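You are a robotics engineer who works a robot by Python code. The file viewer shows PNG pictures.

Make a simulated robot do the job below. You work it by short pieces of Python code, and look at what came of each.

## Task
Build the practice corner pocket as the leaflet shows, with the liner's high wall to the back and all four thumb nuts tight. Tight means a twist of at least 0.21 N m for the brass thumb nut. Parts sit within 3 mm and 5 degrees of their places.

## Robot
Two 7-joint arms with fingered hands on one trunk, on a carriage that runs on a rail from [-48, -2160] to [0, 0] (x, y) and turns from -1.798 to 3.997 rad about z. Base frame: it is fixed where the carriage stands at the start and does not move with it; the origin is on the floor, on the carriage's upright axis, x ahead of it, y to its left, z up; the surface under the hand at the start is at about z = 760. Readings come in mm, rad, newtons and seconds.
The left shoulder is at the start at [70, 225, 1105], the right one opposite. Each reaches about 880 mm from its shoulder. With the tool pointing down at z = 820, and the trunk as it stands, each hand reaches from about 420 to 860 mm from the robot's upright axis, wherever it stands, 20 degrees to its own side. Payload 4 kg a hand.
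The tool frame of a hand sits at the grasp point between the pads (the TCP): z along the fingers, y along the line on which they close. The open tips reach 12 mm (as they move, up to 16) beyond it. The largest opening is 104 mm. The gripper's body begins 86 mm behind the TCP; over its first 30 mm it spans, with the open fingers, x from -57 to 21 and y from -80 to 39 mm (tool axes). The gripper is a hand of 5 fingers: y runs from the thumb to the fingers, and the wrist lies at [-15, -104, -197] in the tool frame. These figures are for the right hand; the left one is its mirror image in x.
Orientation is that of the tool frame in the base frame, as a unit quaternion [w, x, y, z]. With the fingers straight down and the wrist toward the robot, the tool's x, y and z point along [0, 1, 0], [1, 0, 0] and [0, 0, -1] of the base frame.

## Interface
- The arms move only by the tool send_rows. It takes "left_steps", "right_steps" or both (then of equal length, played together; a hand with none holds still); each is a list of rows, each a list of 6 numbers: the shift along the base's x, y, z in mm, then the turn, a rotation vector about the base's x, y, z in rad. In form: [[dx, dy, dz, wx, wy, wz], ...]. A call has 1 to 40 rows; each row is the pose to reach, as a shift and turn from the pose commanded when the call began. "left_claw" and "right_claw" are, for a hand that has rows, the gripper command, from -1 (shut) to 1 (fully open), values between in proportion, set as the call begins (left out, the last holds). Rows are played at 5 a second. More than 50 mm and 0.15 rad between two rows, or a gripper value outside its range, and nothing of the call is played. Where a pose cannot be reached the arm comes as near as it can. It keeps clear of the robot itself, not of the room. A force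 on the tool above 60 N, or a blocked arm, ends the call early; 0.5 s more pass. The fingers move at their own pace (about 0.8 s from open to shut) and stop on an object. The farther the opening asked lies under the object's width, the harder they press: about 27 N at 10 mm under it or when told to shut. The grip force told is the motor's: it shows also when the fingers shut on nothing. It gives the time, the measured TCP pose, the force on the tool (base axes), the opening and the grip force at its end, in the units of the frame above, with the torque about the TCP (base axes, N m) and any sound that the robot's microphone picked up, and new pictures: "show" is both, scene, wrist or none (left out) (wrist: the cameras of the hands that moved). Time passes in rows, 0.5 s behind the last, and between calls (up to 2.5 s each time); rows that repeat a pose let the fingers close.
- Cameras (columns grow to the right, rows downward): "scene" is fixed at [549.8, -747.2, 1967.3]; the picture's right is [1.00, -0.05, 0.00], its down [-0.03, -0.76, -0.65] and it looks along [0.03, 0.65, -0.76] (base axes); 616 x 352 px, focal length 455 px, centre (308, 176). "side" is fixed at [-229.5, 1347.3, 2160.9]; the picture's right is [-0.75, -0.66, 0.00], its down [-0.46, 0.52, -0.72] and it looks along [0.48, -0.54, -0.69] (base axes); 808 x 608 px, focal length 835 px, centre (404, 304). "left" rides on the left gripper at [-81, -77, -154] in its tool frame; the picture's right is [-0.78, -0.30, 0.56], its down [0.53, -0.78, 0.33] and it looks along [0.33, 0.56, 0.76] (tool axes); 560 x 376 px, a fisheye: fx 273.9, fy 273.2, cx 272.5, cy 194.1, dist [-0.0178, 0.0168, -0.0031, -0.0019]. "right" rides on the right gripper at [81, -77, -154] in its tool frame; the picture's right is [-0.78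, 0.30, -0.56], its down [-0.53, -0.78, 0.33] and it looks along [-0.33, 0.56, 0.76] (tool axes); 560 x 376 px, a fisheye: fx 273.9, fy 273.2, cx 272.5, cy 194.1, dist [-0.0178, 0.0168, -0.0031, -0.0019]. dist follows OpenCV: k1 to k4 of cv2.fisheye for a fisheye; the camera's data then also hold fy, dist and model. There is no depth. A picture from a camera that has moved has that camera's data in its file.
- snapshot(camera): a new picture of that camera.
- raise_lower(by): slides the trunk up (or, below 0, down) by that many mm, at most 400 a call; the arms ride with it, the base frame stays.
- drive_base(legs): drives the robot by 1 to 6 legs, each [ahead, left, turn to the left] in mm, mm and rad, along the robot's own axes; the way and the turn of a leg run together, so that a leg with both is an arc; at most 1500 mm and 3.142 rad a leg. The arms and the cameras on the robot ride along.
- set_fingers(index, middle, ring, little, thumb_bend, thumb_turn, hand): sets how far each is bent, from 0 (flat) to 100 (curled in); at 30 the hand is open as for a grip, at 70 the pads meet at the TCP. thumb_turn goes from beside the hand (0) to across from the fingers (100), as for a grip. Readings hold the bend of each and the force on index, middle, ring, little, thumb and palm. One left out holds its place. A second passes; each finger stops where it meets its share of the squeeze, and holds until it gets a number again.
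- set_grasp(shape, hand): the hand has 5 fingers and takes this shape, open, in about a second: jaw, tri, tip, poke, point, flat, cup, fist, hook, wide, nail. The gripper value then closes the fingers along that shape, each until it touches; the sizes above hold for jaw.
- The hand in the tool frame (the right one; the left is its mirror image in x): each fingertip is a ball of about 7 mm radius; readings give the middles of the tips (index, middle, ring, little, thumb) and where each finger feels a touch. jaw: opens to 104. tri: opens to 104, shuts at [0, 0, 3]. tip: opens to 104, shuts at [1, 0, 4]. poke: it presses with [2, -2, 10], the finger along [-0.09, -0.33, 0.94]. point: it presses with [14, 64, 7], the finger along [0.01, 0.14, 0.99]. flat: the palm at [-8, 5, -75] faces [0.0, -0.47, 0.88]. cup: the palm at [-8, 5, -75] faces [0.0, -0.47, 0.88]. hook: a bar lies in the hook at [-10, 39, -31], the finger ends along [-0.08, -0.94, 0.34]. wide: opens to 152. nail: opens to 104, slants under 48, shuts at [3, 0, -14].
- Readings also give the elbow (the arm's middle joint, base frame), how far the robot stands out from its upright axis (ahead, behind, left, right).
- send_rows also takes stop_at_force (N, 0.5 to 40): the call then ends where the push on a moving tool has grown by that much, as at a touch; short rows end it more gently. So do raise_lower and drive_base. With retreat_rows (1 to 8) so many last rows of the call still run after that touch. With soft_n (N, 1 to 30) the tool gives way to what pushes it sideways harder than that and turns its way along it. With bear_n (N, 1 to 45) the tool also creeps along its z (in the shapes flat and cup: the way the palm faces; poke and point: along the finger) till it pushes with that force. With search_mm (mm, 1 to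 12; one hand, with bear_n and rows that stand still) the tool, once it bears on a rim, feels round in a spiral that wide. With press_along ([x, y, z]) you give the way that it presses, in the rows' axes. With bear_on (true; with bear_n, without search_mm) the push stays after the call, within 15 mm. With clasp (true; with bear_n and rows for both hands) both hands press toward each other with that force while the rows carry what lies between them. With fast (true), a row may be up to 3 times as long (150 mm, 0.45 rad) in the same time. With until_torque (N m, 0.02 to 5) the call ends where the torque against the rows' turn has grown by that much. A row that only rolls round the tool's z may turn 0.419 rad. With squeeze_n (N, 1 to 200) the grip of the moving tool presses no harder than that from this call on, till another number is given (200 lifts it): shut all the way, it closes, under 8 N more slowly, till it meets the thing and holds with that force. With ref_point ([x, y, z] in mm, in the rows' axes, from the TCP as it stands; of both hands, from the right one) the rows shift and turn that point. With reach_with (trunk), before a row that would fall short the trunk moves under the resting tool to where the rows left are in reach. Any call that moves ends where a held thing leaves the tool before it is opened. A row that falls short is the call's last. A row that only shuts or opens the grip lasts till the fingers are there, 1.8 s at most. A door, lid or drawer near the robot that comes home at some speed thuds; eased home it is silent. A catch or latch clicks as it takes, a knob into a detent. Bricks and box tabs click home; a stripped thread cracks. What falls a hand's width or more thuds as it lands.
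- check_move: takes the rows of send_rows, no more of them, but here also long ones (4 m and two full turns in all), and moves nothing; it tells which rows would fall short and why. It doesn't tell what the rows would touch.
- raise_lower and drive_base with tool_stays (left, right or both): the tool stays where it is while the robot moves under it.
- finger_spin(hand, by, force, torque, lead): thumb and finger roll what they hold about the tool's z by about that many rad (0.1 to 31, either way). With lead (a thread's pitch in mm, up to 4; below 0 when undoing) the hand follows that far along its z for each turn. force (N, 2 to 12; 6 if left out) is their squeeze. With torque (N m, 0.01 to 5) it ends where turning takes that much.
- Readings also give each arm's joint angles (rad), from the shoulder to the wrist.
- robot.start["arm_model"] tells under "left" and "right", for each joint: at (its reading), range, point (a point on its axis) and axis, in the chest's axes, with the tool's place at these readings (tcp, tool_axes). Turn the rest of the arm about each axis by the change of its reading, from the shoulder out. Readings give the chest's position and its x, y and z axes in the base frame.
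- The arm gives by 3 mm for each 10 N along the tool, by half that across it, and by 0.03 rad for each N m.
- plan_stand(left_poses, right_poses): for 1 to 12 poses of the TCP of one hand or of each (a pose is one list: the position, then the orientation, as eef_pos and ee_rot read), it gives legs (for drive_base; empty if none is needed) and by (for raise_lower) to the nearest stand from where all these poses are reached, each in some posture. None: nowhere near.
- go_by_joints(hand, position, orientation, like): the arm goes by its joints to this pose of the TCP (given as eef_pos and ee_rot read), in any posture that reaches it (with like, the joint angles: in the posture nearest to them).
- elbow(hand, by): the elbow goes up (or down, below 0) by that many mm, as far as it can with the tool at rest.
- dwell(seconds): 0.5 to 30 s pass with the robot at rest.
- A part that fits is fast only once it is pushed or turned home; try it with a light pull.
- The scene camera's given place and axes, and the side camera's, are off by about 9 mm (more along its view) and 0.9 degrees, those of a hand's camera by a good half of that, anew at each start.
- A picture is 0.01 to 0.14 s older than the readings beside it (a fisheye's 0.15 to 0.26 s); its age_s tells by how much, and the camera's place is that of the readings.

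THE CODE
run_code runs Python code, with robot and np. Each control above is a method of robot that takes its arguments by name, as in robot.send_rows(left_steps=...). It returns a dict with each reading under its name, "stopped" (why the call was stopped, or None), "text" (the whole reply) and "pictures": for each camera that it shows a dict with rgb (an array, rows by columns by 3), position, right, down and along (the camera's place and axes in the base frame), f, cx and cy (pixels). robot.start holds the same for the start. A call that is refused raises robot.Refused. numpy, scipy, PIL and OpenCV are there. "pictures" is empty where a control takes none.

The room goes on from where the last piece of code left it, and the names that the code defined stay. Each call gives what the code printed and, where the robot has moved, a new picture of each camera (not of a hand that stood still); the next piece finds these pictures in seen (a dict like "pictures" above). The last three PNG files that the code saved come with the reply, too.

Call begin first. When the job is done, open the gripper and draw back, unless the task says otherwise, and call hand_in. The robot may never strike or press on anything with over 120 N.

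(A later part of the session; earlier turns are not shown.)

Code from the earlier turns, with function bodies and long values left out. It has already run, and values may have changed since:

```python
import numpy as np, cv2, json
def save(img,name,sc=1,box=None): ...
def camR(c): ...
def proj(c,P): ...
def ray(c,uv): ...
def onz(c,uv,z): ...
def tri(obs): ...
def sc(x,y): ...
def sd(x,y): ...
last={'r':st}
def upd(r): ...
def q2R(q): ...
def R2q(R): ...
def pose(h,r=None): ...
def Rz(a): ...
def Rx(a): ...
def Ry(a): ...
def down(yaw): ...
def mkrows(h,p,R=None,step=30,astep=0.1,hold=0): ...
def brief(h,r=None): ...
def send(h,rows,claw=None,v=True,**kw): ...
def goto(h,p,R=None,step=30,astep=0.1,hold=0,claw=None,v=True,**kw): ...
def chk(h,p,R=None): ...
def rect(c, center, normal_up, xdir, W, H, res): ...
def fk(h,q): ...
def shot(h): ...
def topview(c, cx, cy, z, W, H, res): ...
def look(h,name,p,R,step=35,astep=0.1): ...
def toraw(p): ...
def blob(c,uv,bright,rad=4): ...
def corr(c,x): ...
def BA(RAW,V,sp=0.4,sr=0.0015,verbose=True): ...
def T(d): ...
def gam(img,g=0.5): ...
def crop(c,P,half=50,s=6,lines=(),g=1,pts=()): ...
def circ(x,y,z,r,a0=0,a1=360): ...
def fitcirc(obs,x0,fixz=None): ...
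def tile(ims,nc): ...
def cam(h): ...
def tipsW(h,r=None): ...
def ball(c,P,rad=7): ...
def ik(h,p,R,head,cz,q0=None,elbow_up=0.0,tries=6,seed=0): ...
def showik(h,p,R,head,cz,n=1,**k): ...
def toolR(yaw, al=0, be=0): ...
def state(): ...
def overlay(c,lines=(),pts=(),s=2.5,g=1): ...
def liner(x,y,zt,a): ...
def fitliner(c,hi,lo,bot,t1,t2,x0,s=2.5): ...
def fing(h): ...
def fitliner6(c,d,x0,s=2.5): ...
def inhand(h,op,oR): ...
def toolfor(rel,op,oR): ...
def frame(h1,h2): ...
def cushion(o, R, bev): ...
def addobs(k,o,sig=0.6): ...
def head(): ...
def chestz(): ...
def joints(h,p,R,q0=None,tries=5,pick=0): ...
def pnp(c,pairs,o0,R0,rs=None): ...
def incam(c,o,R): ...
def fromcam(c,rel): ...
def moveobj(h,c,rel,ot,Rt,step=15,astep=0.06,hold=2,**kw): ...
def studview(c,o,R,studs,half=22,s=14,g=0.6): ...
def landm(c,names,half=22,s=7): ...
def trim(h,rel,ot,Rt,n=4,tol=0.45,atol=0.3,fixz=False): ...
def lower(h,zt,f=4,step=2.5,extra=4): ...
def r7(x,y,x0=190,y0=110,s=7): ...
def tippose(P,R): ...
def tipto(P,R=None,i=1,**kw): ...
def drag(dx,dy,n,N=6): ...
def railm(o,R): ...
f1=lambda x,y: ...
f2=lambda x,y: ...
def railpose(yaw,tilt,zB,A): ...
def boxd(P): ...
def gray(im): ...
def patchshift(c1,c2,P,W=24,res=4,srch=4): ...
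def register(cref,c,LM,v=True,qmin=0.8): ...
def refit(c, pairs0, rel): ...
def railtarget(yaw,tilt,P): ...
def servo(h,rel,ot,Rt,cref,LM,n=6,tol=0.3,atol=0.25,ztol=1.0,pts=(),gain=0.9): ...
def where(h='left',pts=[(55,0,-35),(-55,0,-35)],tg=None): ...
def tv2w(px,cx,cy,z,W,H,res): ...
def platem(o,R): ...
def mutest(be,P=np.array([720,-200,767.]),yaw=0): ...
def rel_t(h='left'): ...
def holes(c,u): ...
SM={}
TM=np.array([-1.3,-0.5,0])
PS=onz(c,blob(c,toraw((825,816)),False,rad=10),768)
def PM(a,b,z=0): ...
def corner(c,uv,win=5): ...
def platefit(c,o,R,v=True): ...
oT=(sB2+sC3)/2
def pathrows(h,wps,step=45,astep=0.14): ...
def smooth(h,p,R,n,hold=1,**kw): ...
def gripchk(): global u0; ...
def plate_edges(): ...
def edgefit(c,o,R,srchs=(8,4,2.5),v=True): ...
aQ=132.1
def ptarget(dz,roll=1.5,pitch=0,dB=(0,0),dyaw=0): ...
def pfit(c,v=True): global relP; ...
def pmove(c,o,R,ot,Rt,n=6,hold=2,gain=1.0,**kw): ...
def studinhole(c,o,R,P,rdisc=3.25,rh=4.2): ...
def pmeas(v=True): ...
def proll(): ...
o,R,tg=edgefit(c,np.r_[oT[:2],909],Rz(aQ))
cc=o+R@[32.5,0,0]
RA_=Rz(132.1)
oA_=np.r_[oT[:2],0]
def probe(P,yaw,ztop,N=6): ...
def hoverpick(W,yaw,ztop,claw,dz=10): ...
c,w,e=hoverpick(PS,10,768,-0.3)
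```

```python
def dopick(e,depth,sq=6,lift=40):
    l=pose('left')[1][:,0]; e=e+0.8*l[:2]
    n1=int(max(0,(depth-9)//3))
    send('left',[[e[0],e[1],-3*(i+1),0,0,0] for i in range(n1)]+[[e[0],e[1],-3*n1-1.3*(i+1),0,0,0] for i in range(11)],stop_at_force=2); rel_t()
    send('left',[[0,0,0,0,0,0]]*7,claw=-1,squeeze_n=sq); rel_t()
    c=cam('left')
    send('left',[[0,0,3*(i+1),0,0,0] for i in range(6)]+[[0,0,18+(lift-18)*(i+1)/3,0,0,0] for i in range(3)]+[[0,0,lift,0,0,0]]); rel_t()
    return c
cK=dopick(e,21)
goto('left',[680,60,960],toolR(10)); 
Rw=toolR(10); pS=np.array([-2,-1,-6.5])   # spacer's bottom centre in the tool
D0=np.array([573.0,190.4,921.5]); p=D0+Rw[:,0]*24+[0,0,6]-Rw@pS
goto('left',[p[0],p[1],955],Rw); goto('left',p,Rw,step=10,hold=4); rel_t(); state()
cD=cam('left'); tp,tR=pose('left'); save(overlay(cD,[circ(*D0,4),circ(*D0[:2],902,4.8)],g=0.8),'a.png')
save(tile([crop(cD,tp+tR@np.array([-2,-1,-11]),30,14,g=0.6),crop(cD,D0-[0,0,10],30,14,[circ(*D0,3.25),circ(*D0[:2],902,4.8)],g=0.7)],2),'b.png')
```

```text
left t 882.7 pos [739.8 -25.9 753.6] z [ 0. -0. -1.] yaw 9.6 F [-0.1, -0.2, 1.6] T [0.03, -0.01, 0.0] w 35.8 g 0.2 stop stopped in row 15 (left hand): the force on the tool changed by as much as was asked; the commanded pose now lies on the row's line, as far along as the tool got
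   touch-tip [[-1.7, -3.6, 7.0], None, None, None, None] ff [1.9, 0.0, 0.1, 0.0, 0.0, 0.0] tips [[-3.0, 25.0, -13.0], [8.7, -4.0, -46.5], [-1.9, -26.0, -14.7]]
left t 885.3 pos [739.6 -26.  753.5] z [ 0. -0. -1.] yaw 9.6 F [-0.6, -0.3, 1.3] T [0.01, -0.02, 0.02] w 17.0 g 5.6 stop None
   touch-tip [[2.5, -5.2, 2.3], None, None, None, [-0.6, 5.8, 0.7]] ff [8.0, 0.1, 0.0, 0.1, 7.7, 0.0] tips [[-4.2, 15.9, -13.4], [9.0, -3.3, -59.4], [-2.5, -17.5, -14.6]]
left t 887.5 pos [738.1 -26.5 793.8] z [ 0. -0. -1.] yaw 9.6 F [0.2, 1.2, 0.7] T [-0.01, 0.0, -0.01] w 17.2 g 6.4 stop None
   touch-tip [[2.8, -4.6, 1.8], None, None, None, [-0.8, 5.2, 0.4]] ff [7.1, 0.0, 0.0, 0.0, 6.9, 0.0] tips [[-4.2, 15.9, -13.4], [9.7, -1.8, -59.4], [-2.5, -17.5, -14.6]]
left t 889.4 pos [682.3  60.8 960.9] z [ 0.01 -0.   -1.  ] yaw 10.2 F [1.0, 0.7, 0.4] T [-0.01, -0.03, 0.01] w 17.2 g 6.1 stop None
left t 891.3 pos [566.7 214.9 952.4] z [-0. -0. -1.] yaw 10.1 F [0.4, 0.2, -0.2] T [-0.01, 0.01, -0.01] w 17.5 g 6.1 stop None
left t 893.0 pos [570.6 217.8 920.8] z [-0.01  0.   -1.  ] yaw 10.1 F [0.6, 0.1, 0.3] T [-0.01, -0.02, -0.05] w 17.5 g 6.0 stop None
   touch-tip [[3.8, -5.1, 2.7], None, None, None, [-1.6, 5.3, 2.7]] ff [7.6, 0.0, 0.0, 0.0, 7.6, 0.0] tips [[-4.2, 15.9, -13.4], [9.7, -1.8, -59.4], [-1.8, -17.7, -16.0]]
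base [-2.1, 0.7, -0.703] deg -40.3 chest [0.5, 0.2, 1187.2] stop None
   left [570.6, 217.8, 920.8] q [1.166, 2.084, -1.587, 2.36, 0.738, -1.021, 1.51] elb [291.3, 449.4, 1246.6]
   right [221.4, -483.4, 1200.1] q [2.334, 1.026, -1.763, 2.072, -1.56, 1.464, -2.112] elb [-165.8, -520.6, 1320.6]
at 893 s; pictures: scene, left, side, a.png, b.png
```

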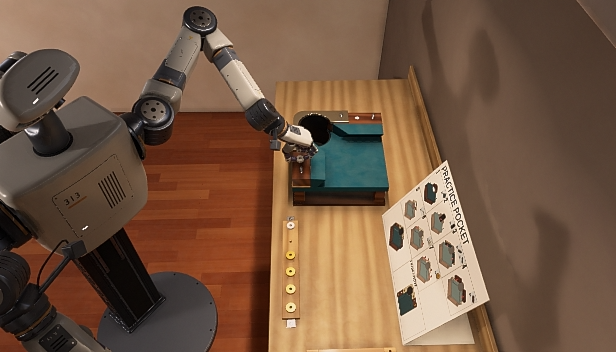

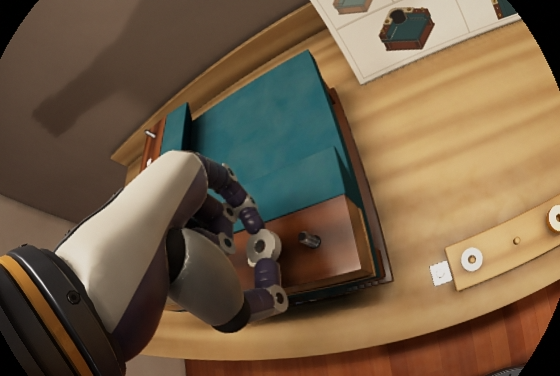

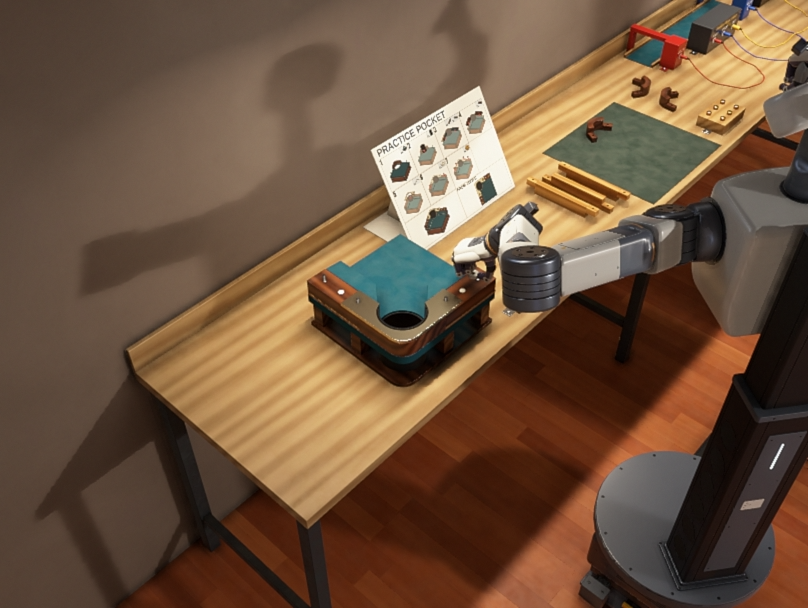

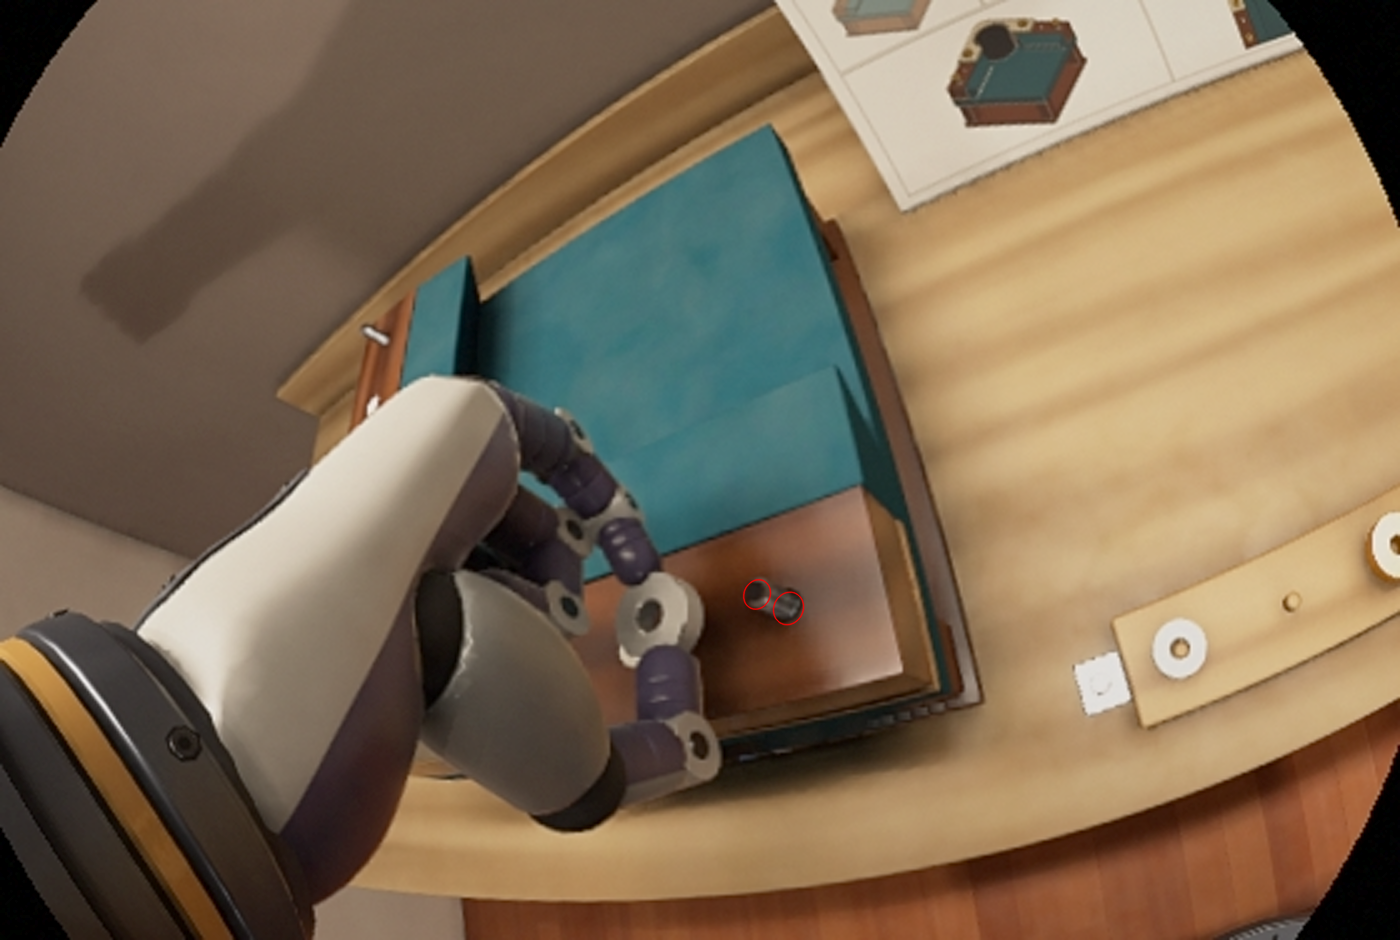

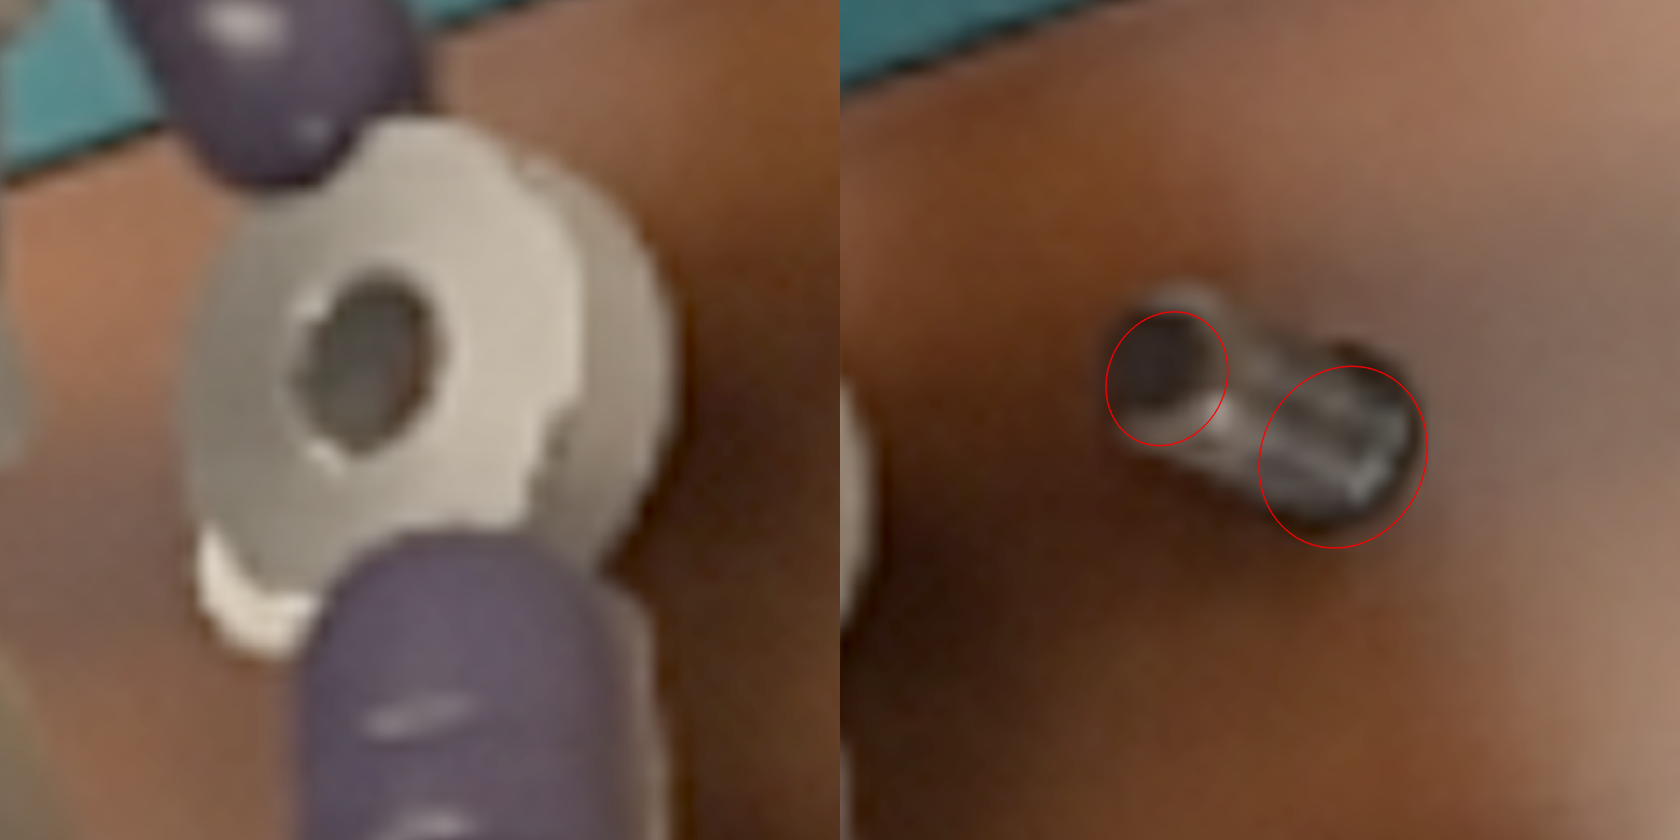

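```python
def cpx(c,P,x,y,half=30,s=14): return proj(c,P)[0]+np.array([x,y])/s-half
uh=cpx(cD,tp+tR@np.array([-2,-1,-11]),370,365); ut=cpx(cD,D0-[0,0,10],1163-840,362); ub=cpx(cD,D0-[0,0,10],1338-840,438)
k1=corner(cD,toraw((862,487)),3); k2=corner(cD,toraw((902,671)),3); print(k1,toraw((862,487)),k2,toraw((902,671)))
for z in(901,902,903,904):
    print(z,'width %.2f'%np.linalg.norm(onz(cD,toraw((862,487)),z)-onz(cD,toraw((902,671)),z)),'top',onz(cD,ut,z+19.5),'base',onz(cD,ub,z),'mid end',(onz(cD,toraw((862,487)),z)+onz(cD,toraw((902,671)),z))/2)
def ring_tool(c,u,zt):
    d=c['tR'].T@ray(c,u); o=c['tR'].T@(c['position']-c['tp']); return o+d*(zt-o[2])/d[2]
print('ring top in tool',ring_tool(cD,uh,-14.5),'touch mid',np.array([t for t in last['r']['left_touch'] if t]).mean(0))
print('at pick',ring_tool(cK,blob(cK,uh,False,rad=8),-14.5),blob(cD,uh,False,rad=8),uh)
q=ring_tool(cD,uh,-14.5); W_=tp+tR@q
save(crop(cD,tp+tR@np.array([-2,-1,-11]),30,14,[circ(*W_,12),circ(*W_,4.5),circ(*W_[:2],W_[2]-8,12)],g=0.6),'b.png')
```

```text
[343.82 194.32] [344.5 194.5] [360.61 268.28] [360.5 268.1]
901 width 55.01 top [574.21 190.83 920.5 ] base [574.37 190.79 901.  ] mid end [572.75 161.13 901.  ]
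902 width 54.70 top [573.82 190.38 921.5 ] base [574.02 190.39 902.  ] mid end [572.41 160.9  902.  ]
903 width 54.39 top [573.43 189.92 922.5 ] base [573.67 189.98 903.  ] mid end [572.08 160.66 903.  ]
904 width 54.08 top [573.04 189.47 923.5 ] base [573.32 189.58 904.  ] mid end [571.74 160.43 904.  ]
ring top in tool [ -2.31   1.08 -14.5 ] touch mid [ -1.9  -0.8 -12. ]
at pick [ -1.35  -0.99 -14.5 ] [259.32 245.67] [259.49 245.94]
at 893 s; pictures: b.png
```

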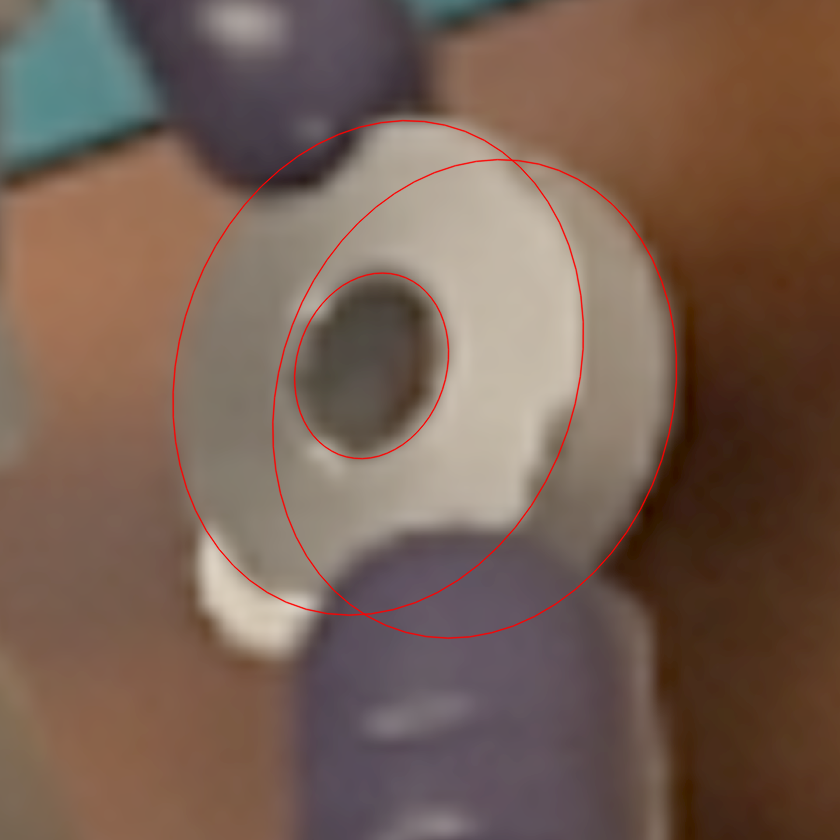

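```python
def ringmeas(S,zt,th,cref,LM,rad=8,v=True):
    global uring
    c0_=cam('left'); uring=blob(c0_,blob(c0_,uring,False,rad=rad+1),False,rad=rad); q=ring_tool(c0_,uring,zt)+[0,0,th]
    qc=camR(c0_)@(c0_['tp']+c0_['tR']@q-c0_['position'])
    c=register(cref,c0_,LM,v=False); P=c['position']+camR(c).T@qc; e=P-S
    if v: print('  off',np.round(e,2),'ring in tool',np.round(q,1),'F',last['r']['left_force'])
    return c,e
def ringservo(S,zt,th,cref,LM,dz=2.5,bias=(0,0),tol=0.35,n=7,rad=8):
    for k in range(n):
        c,e=ringmeas(S,zt,th,cref,LM,rad); ee=e-[bias[0],bias[1],dz]
        if np.hypot(*ee[:2])<tol and abs(ee[2])<1.5: break
        if k<n-1:
            g=1.0 if np.linalg.norm(ee)>4 else 0.75; m=max(1,int(np.linalg.norm(ee)//6)+1)
            send('left',[list(np.r_[-g*ee*(i+1)/m,0,0,0]) for i in range(m)]+[list(np.r_[-g*ee,0,0,0])]*2,v=False)
    return c,e
SD=np.array([573.85,190.4,921.5]); uring=uh
LD=[(onz(cD,toraw(u),z),W) for u,z,W in[((862,487),902,12),((902,671),902,12),((836,366),902,14),((771,124),860,26),((903,211),761,30),((1180,648),780,30),((1102,684),763,26),((1291,601),779,20),((983,702),770,20)]]
c,e=ringservo(SD,-14.5,8,cD,LD,dz=3.5)
send('left',[[0,0,-0.8*(i+1),0,0,0] for i in range(11)],stop_at_force=1.8); c,e=ringmeas(SD,-14.5,8,cD,LD)
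tp,tR=pose('left'); save(crop(c,tp+tR@np.array([-2,-1,-5]),36,12,[circ(*SD,4),circ(*SD[:2],902,4.8)],g=0.6),'b.png')
```

```text
off [-1.52 25.4   5.79] ring in tool [-2.3  1.3 -6.5] F [0.6, 0.1, 0.3]
  off [-0.25  0.62  4.88] ring in tool [-3.4 -1.4 -6.5] F [0.3, 0.0, -0.5]
  off [-1.03 -0.99  3.81] ring in tool [-1.5 -2.7 -6.5] F [-1.2, 0.4, 0.4]
  off [1.57 0.6  1.84] ring in tool [-2.2  0.8 -6.5] F [0.6, -0.6, 0.0]
  off [-0.2  -1.1   5.04] ring in tool [-3.6 -0.7 -6.5] F [0.9, -0.4, -0.2]
  off [0.35 0.32 3.1 ] ring in tool [-3.  -0.2 -6.5] F [-0.8, 0.7, 0.2]
  off [-0.65  0.52  3.01] ring in tool [-1.9 -0.9 -6.5] F [-0.3, 0.2, -0.6]
left t 900.8 pos [571.8 191.8 911.5] z [-0.01  0.   -1.  ] yaw 10.1 F [0.7, 0.8, 0.4] T [0.0, -0.01, -0.01] w 17.7 g 5.9 stop stopped in row 11 (left hand): the force on the tool changed by as much as was asked; the commanded pose now lies on the row's line, as far along as the tool got
  off [-0.36  0.4  -2.98] ring in tool [-1.9  0.6 -6.5] F [0.7, 0.8, 0.4]
at 901 s; pictures: scene, left, side, b.png
```

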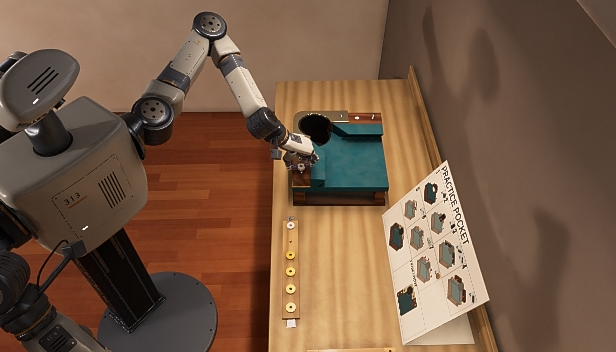

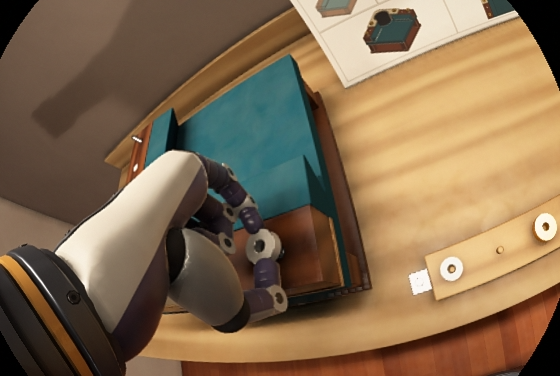

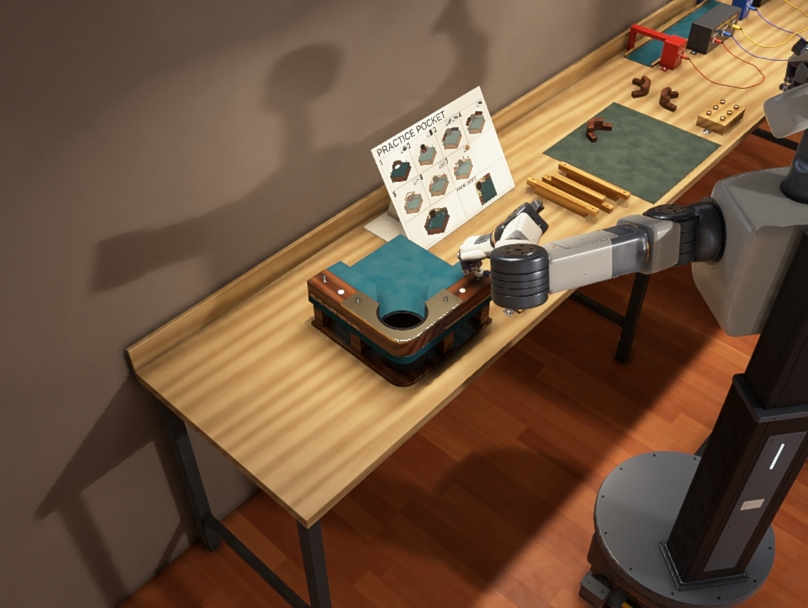

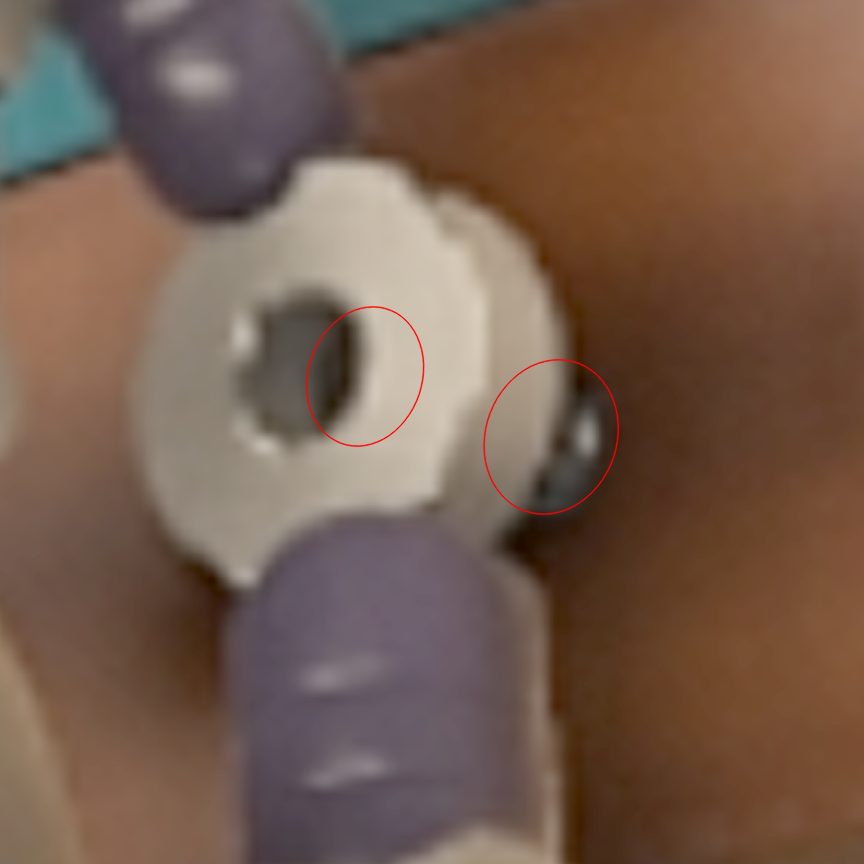

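```python
c=cam('left'); save('a.png', c['rgb']) if False else None
print(state() if callable(state) else state)
```

```text
base [-2.2, 0.7, -0.703] deg -40.3 chest [0.4, 0.2, 1187.0] stop stopped in row 11 (left hand): the force on the tool changed by as much as was asked; the commanded pose now lies on the row's line, as far along as the tool got
   left [571.8, 191.8, 911.5] q [1.189, 1.997, -1.611, 2.367, 0.695, -1.094, 1.58] elb [316.4, 441.1, 1232.9]
   right [221.4, -483.4, 1200.2] q [2.334, 1.026, -1.763, 2.07, -1.56, 1.464, -2.112] elb [-165.8, -520.6, 1320.6]
None
at 901 s; pictures: none, as the robot has not moved
```

```python
c=cam('left'); save(c,'a.png',2.5); save(crop(c,SD,50,9),'b.png'); print(TM, uring); print(last['r']['text'])
```

```text
[-1.3 -0.5  0. ] [259.5  245.46]
time: 900.8
left_eef_pos: [571.8, 191.8, 911.5]
left_ee_rot: [-0.003, 0.642, 0.767, -0.001]
left_force: [0.7, 0.8, 0.4]
left_ft_torque: [0.0, -0.01, -0.01]
left_grip_width: 17.7
left_gripper_force: 5.9
left_shape: nail
left_bend: [73.0, 100.0, 100.0, 100.0, 50.0, 100.0]
left_finger forces: [7.3, 0.0, 0.1, 0.1, 6.9, 0.0]
left_fingertips: [[-2.8, 15.9, -13.7], [9.7, -1.8, -59.4], [25.3, -4.7, -65.3], [36.6, -6.0, -69.5], [-1.8, -17.7, -16.0]]
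left_touch: [[-1.5, 10.6, -11.4], -, -, -, [-3.4, -12.5, -14.2]]
left_joint angles: [1.189, 1.997, -1.611, 2.367, 0.695, -1.094, 1.58]
left_elbow: [316.4, 441.1, 1232.9]
right_eef_pos: [221.4, -483.4, 1200.2]
right_ee_rot: [0.0, 0.905, 0.425, -0.003]
right_force: [0.1, 0.2, 0.5]
right_ft_torque: [0.04, -0.02, 0.01]
right_grip_width: 0.1
right_gripper_force: 0.0
right_shape: fist
right_bend: [100.0, 100.0, 100.0, 100.0, 85.0, 85.0]
right_finger forces: [0.0, 0.0, 0.0, 0.0, 0.0, 0.0]
right_fingertips: [[5.1, -6.3, -58.1], [-10.6, -6.8, -56.5], [-25.6, -10.2, -63.2], [-36.6, -10.0, -66.3], [19.7, 18.0, -18.6]]
right_joint angles: [2.334, 1.026, -1.763, 2.07, -1.56, 1.464, -2.112]
right_elbow: [-165.8, -520.6, 1320.6]
left joints allow a turn about the tool's z of: [0.698, -1.571]
trunk travel left (down, up): [-682.0, 258.0]
robot x, y, heading: [-2.2, 0.7, -0.703]
stands out: [1589.0, 236.0, 606.0, 1935.0]
chest position: [0.4, 0.2, 1187.0]
chest axes: [[0.7655, -0.6434, 0.0], [0.6434, 0.7655, 0.0], [0.0001, 0.0, 1.0]]
stopped in row 11 (left hand): the force on the tool changed by as much as was asked; the commanded pose now lies on the row's line, as far along as the tool got
at 901 s; pictures: a.png, b.png
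```

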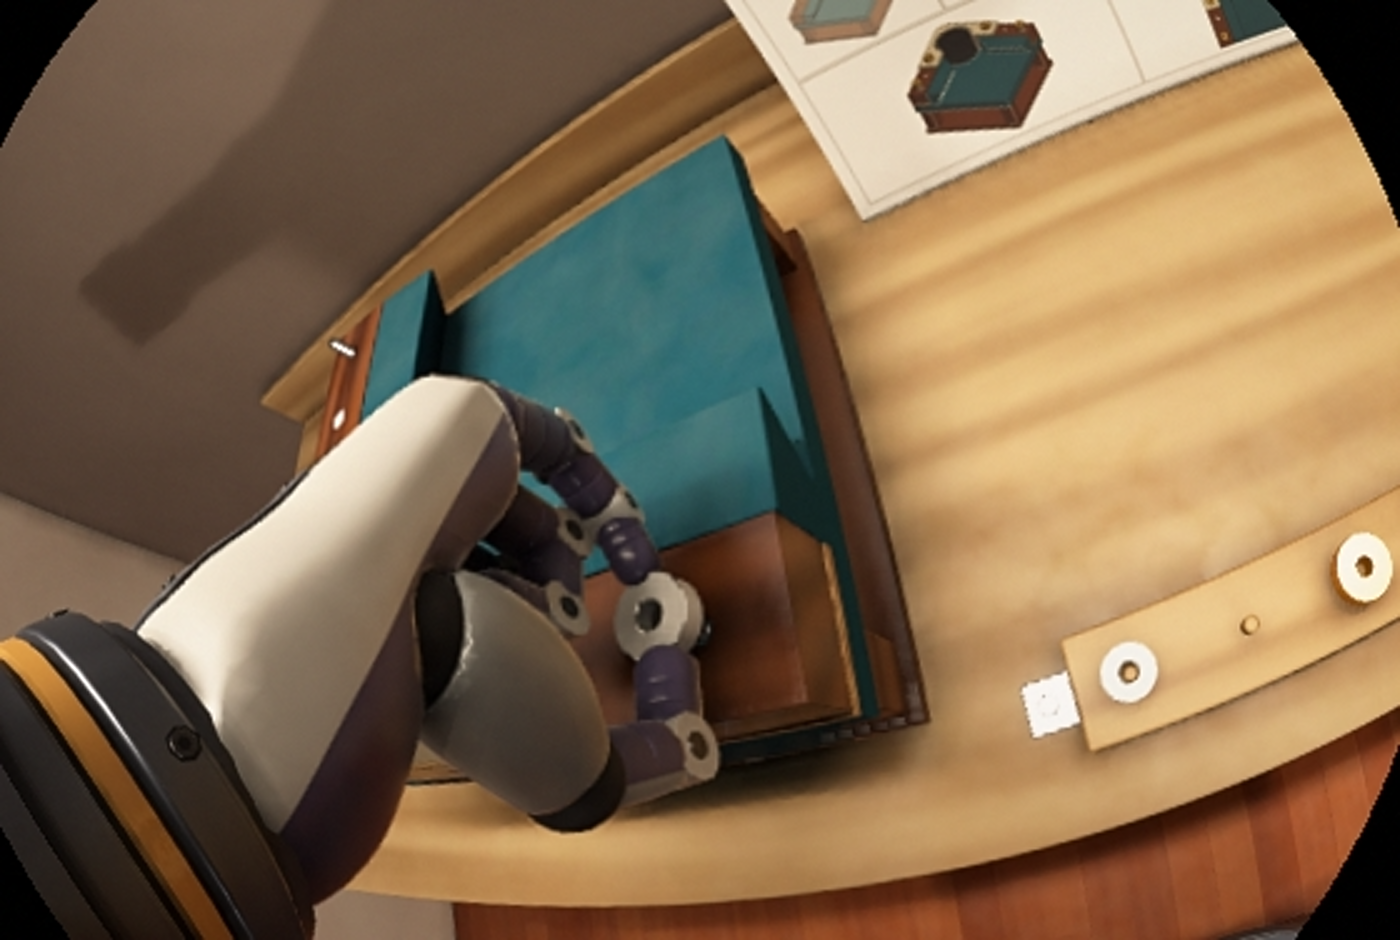

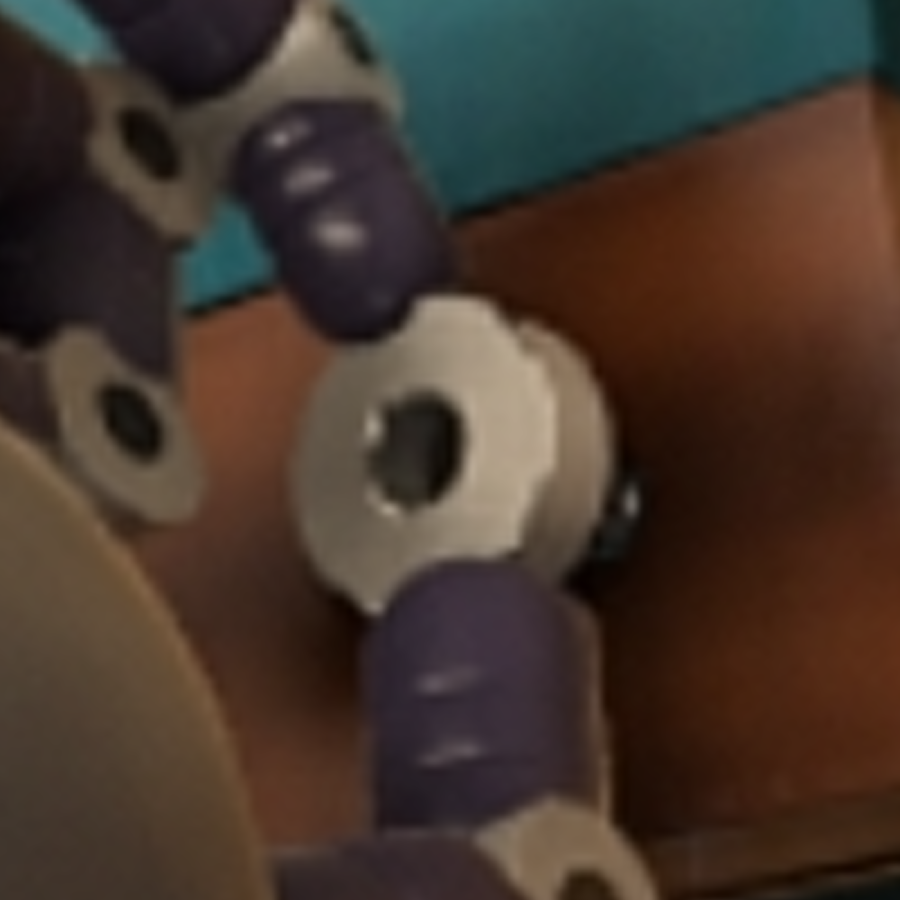

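```python
send('left',[[0.2,0.2,-1.0*(i+1),0,0,0] for i in range(6)]+[[0.2,0.2,-6,0,0,0]]*2,stop_at_force=2.5); rel_t()
c,e=ringmeas(SD,-14.5,8,cD,LD); save(crop(c,SD,50,9),'b.png')
```

```text
left t 902.6 pos [572.2 192.2 906.4] z [-0.01  0.   -1.  ] yaw 10.1 F [2.6, 1.7, 0.8] T [0.0, 0.0, 0.03] w 17.8 g 5.8 stop None
   touch-tip [[2.3, -4.8, 2.2], None, None, None, [-0.7, 5.4, 2.2]] ff [8.4, 0.0, 0.1, 0.0, 5.9, 0.0] tips [[-2.8, 15.9, -13.7], [9.7, -1.8, -59.4], [-1.8, -17.7, -16.0]]
  off [-0.48  0.48 -7.75] ring in tool [-2.5  0.1 -6.5] F [2.6, 1.7, 0.8]
at 903 s; pictures: scene, left, side, b.png
```

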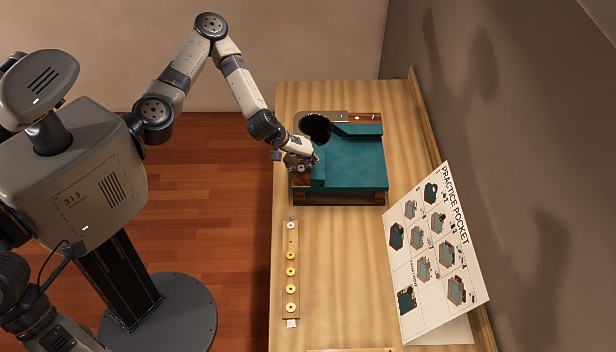

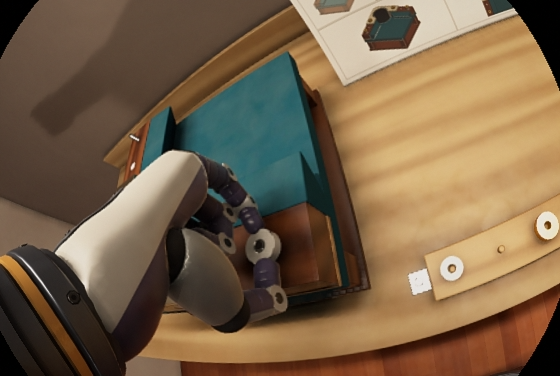

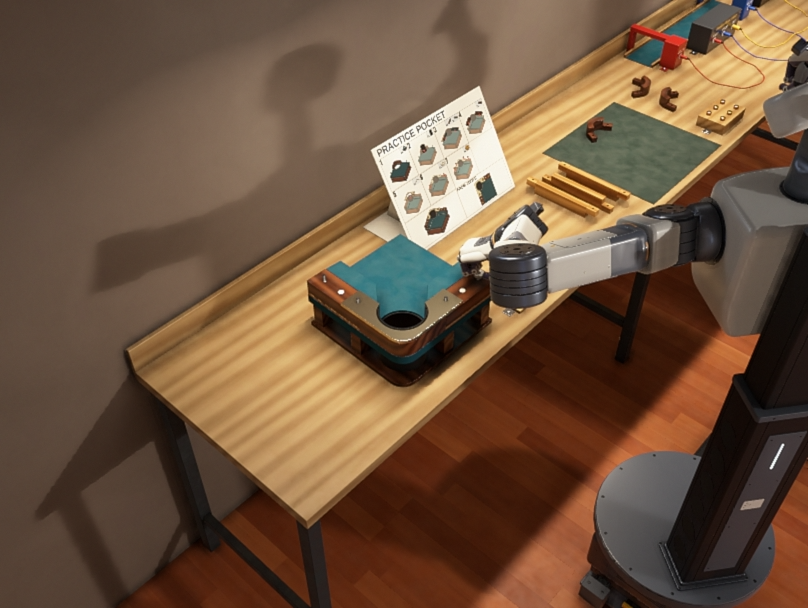

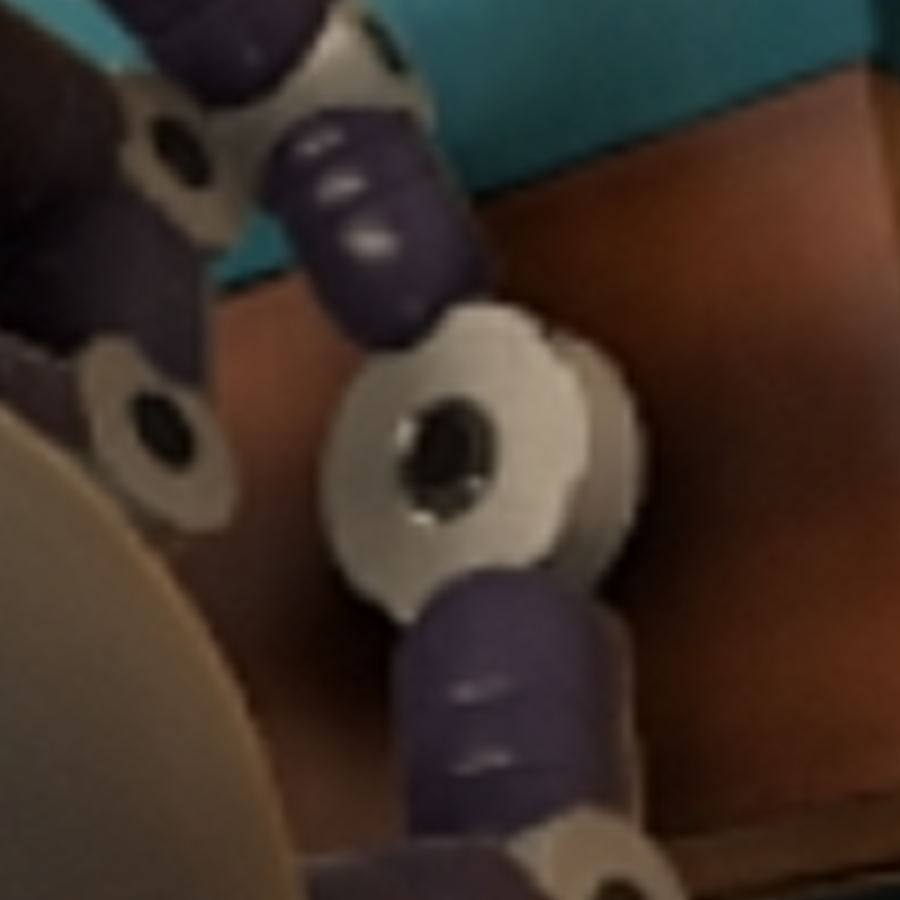

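```python
send('left',[[0.6,0.4,-1.2*(i+1),0,0,0] for i in range(12)]+[[0.6,0.4,-14.4,0,0,0]]*2,stop_at_force=3.5); rel_t()
c,e=ringmeas(SD,-14.5,8,cD,LD); save(crop(c,SD,50,9),'b.png')
```

```text
left t 905.5 pos [571.7 190.8 895. ] z [-0.  0. -1.] yaw 10.1 F [1.1, 0.2, -0.4] T [-0.01, -0.01, 0.01] w 17.9 g 6.3 stop stopped in row 12 (left hand): the force on the tool changed by as much as was asked; the commanded pose now lies on the row's line, as far along as the tool got
   touch-tip [[1.0, -5.0, 3.1], None, None, None, [0.2, 5.2, 1.4]] ff [7.9, 0.0, 0.0, 0.0, 7.3, 0.0] tips [[-2.8, 15.9, -13.7], [9.7, -1.8, -59.4], [-1.8, -17.7, -16.0]]
  off [  0.37   3.92 -20.16] ring in tool [ 2.1  2.4 -6.5] F [1.1, 0.2, -0.4]
at 906 s; pictures: scene, left, side, b.png
```

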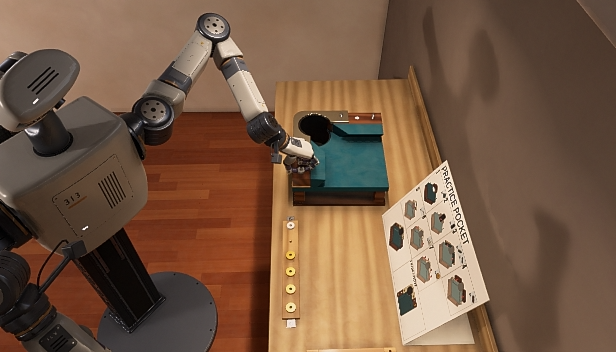

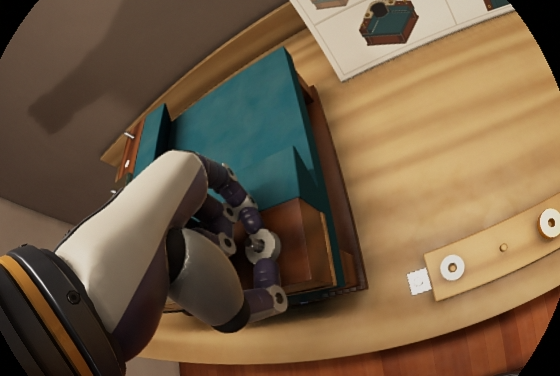

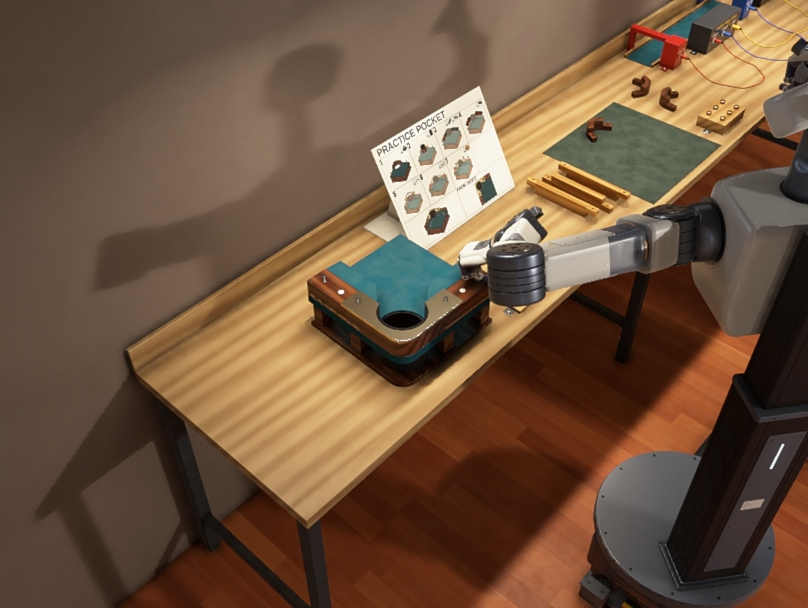

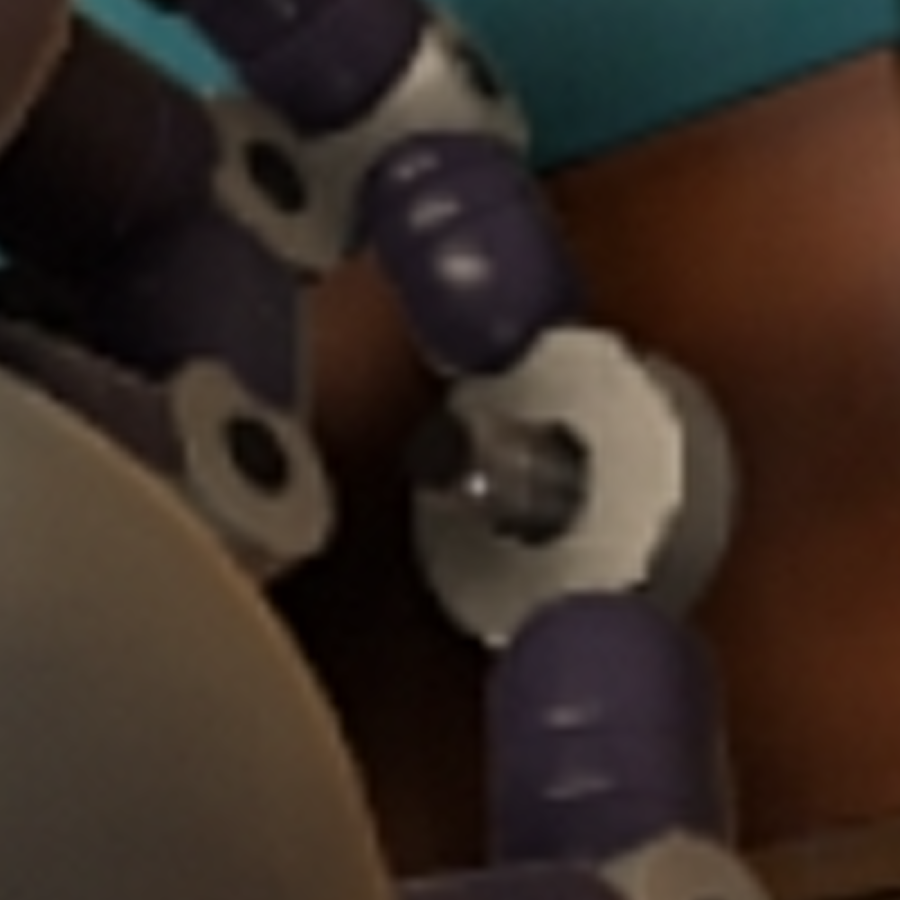

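```python
send('left',[[0,0,0.5,0,0,0]]*5,claw=-0.2); rel_t()
send('left',[[0,0,5*(i+1),0,0,0] for i in range(6)]+[[0,0,45,0,0,0],[0,0,60,0,0,0],[0,0,60,0,0,0],[0,0,60,0,0,0]])
c=cam('left'); save(crop(c,np.r_[SD[:2],910],40,11,lines=[circ(np.r_[SD[:2],902],12),circ(np.r_[SD[:2],910],12),circ(SD,3.25)]),'b.png'); save(crop(c,np.r_[SD[:2],910],40,11),'a.png')
```

```text
left t 907.7 pos [571.4 190.6 895.5] z [-0.  0. -1.] yaw 10.1 F [-0.8, -0.1, 0.0] T [0.0, -0.02, -0.03] w 41.5 g 0.0 stop None
   touch-tip [[-4.7, -4.1, 7.9], None, None, None, None] ff [0.7, 0.0, 0.1, 0.0, 0.0, 0.1] tips [[-0.7, 28.2, -13.5], [9.7, -4.0, -47.3], [-1.8, -28.3, -13.7]]
left t 909.9 pos [572.9 191.9 955.8] z [-0.  0. -1.] yaw 10.1 F [-0.1, 0.0, 0.5] T [0.02, 0.03, 0.04] w 42.2 g 0.1 stop None
Traceback (most recent call last):
  File "code168", line 3, in <module>
    c=cam('left'); save(crop(c,np.r_[SD[:2],910],40,11,lines=[circ(np.r_[SD[:2],902],12),circ(np.r_[SD[:2],910],12),circ(SD,3.25)]),'b.png'); save(crop(c,np.r_[SD[:2],910],40,11),'a.png')
                                                              ~~~~^^^^^^^^^^^^^^^^^^^^^^
TypeError: circ() missing 2 required positional arguments: 'z' and 'r'
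at 910 s; pictures: scene, left, side
```

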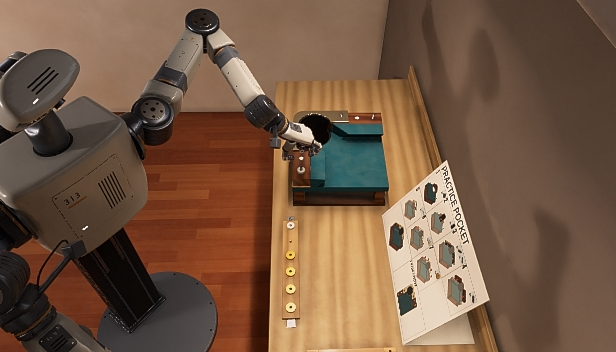

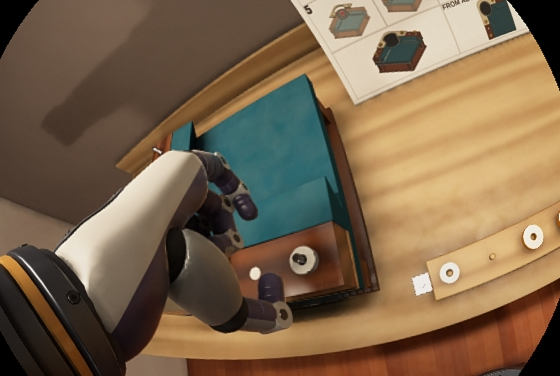

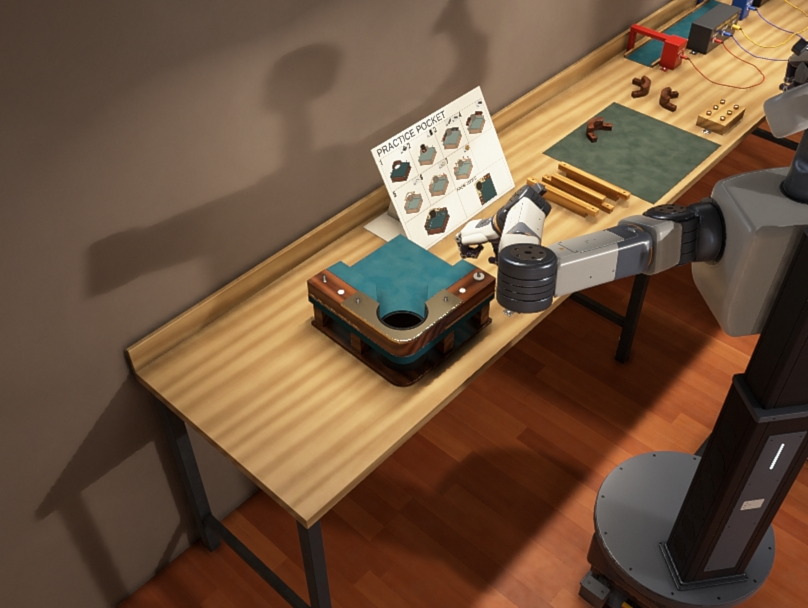

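```python
print(SM); print(LD)
c=cam('left'); save(tile([crop(c,np.r_[SD[:2],910],25,14,lines=[circ(SD[0],SD[1],902,12),circ(SD[0],SD[1],910,12),circ(*SD,3.25)]),crop(c,np.r_[SD[:2],910],25,14)],2),'b.png')
```

```text
{'w1': array([531.93,  71.93, 783.32]), 'w2': array([543.6 ,  29.07, 783.42]), 'n1': array([529.63, -36.07, 789.16]), 'n2': array([528.4 , -90.35, 789.23]), 'n3': array([ 527.22, -144.92,  788.98]), 'n4': array([ 526.1 , -199.56,  789.08]), 'peg': array([531.32,  18.68, 780.1 ]), 'bc': array([507.82,  96.3 , 774.63])}
[(array([599.72, 159.32, 902.  ]), 12), (array([545.11, 162.48, 902.  ]), 12), (array([642.87, 155.06, 902.  ]), 14), (array([845.86, 146.84, 860.  ]), 26), (array([834.83, 105.48, 761.  ]), 30), (array([534.11,  73.45, 780.  ]), 30), (array([533.73, 109.32, 763.  ]), 26), (array([532.13,  19.25, 779.  ]), 20), (array([543.74, 162.25, 770.  ]), 20)]
at 910 s; pictures: b.png
```

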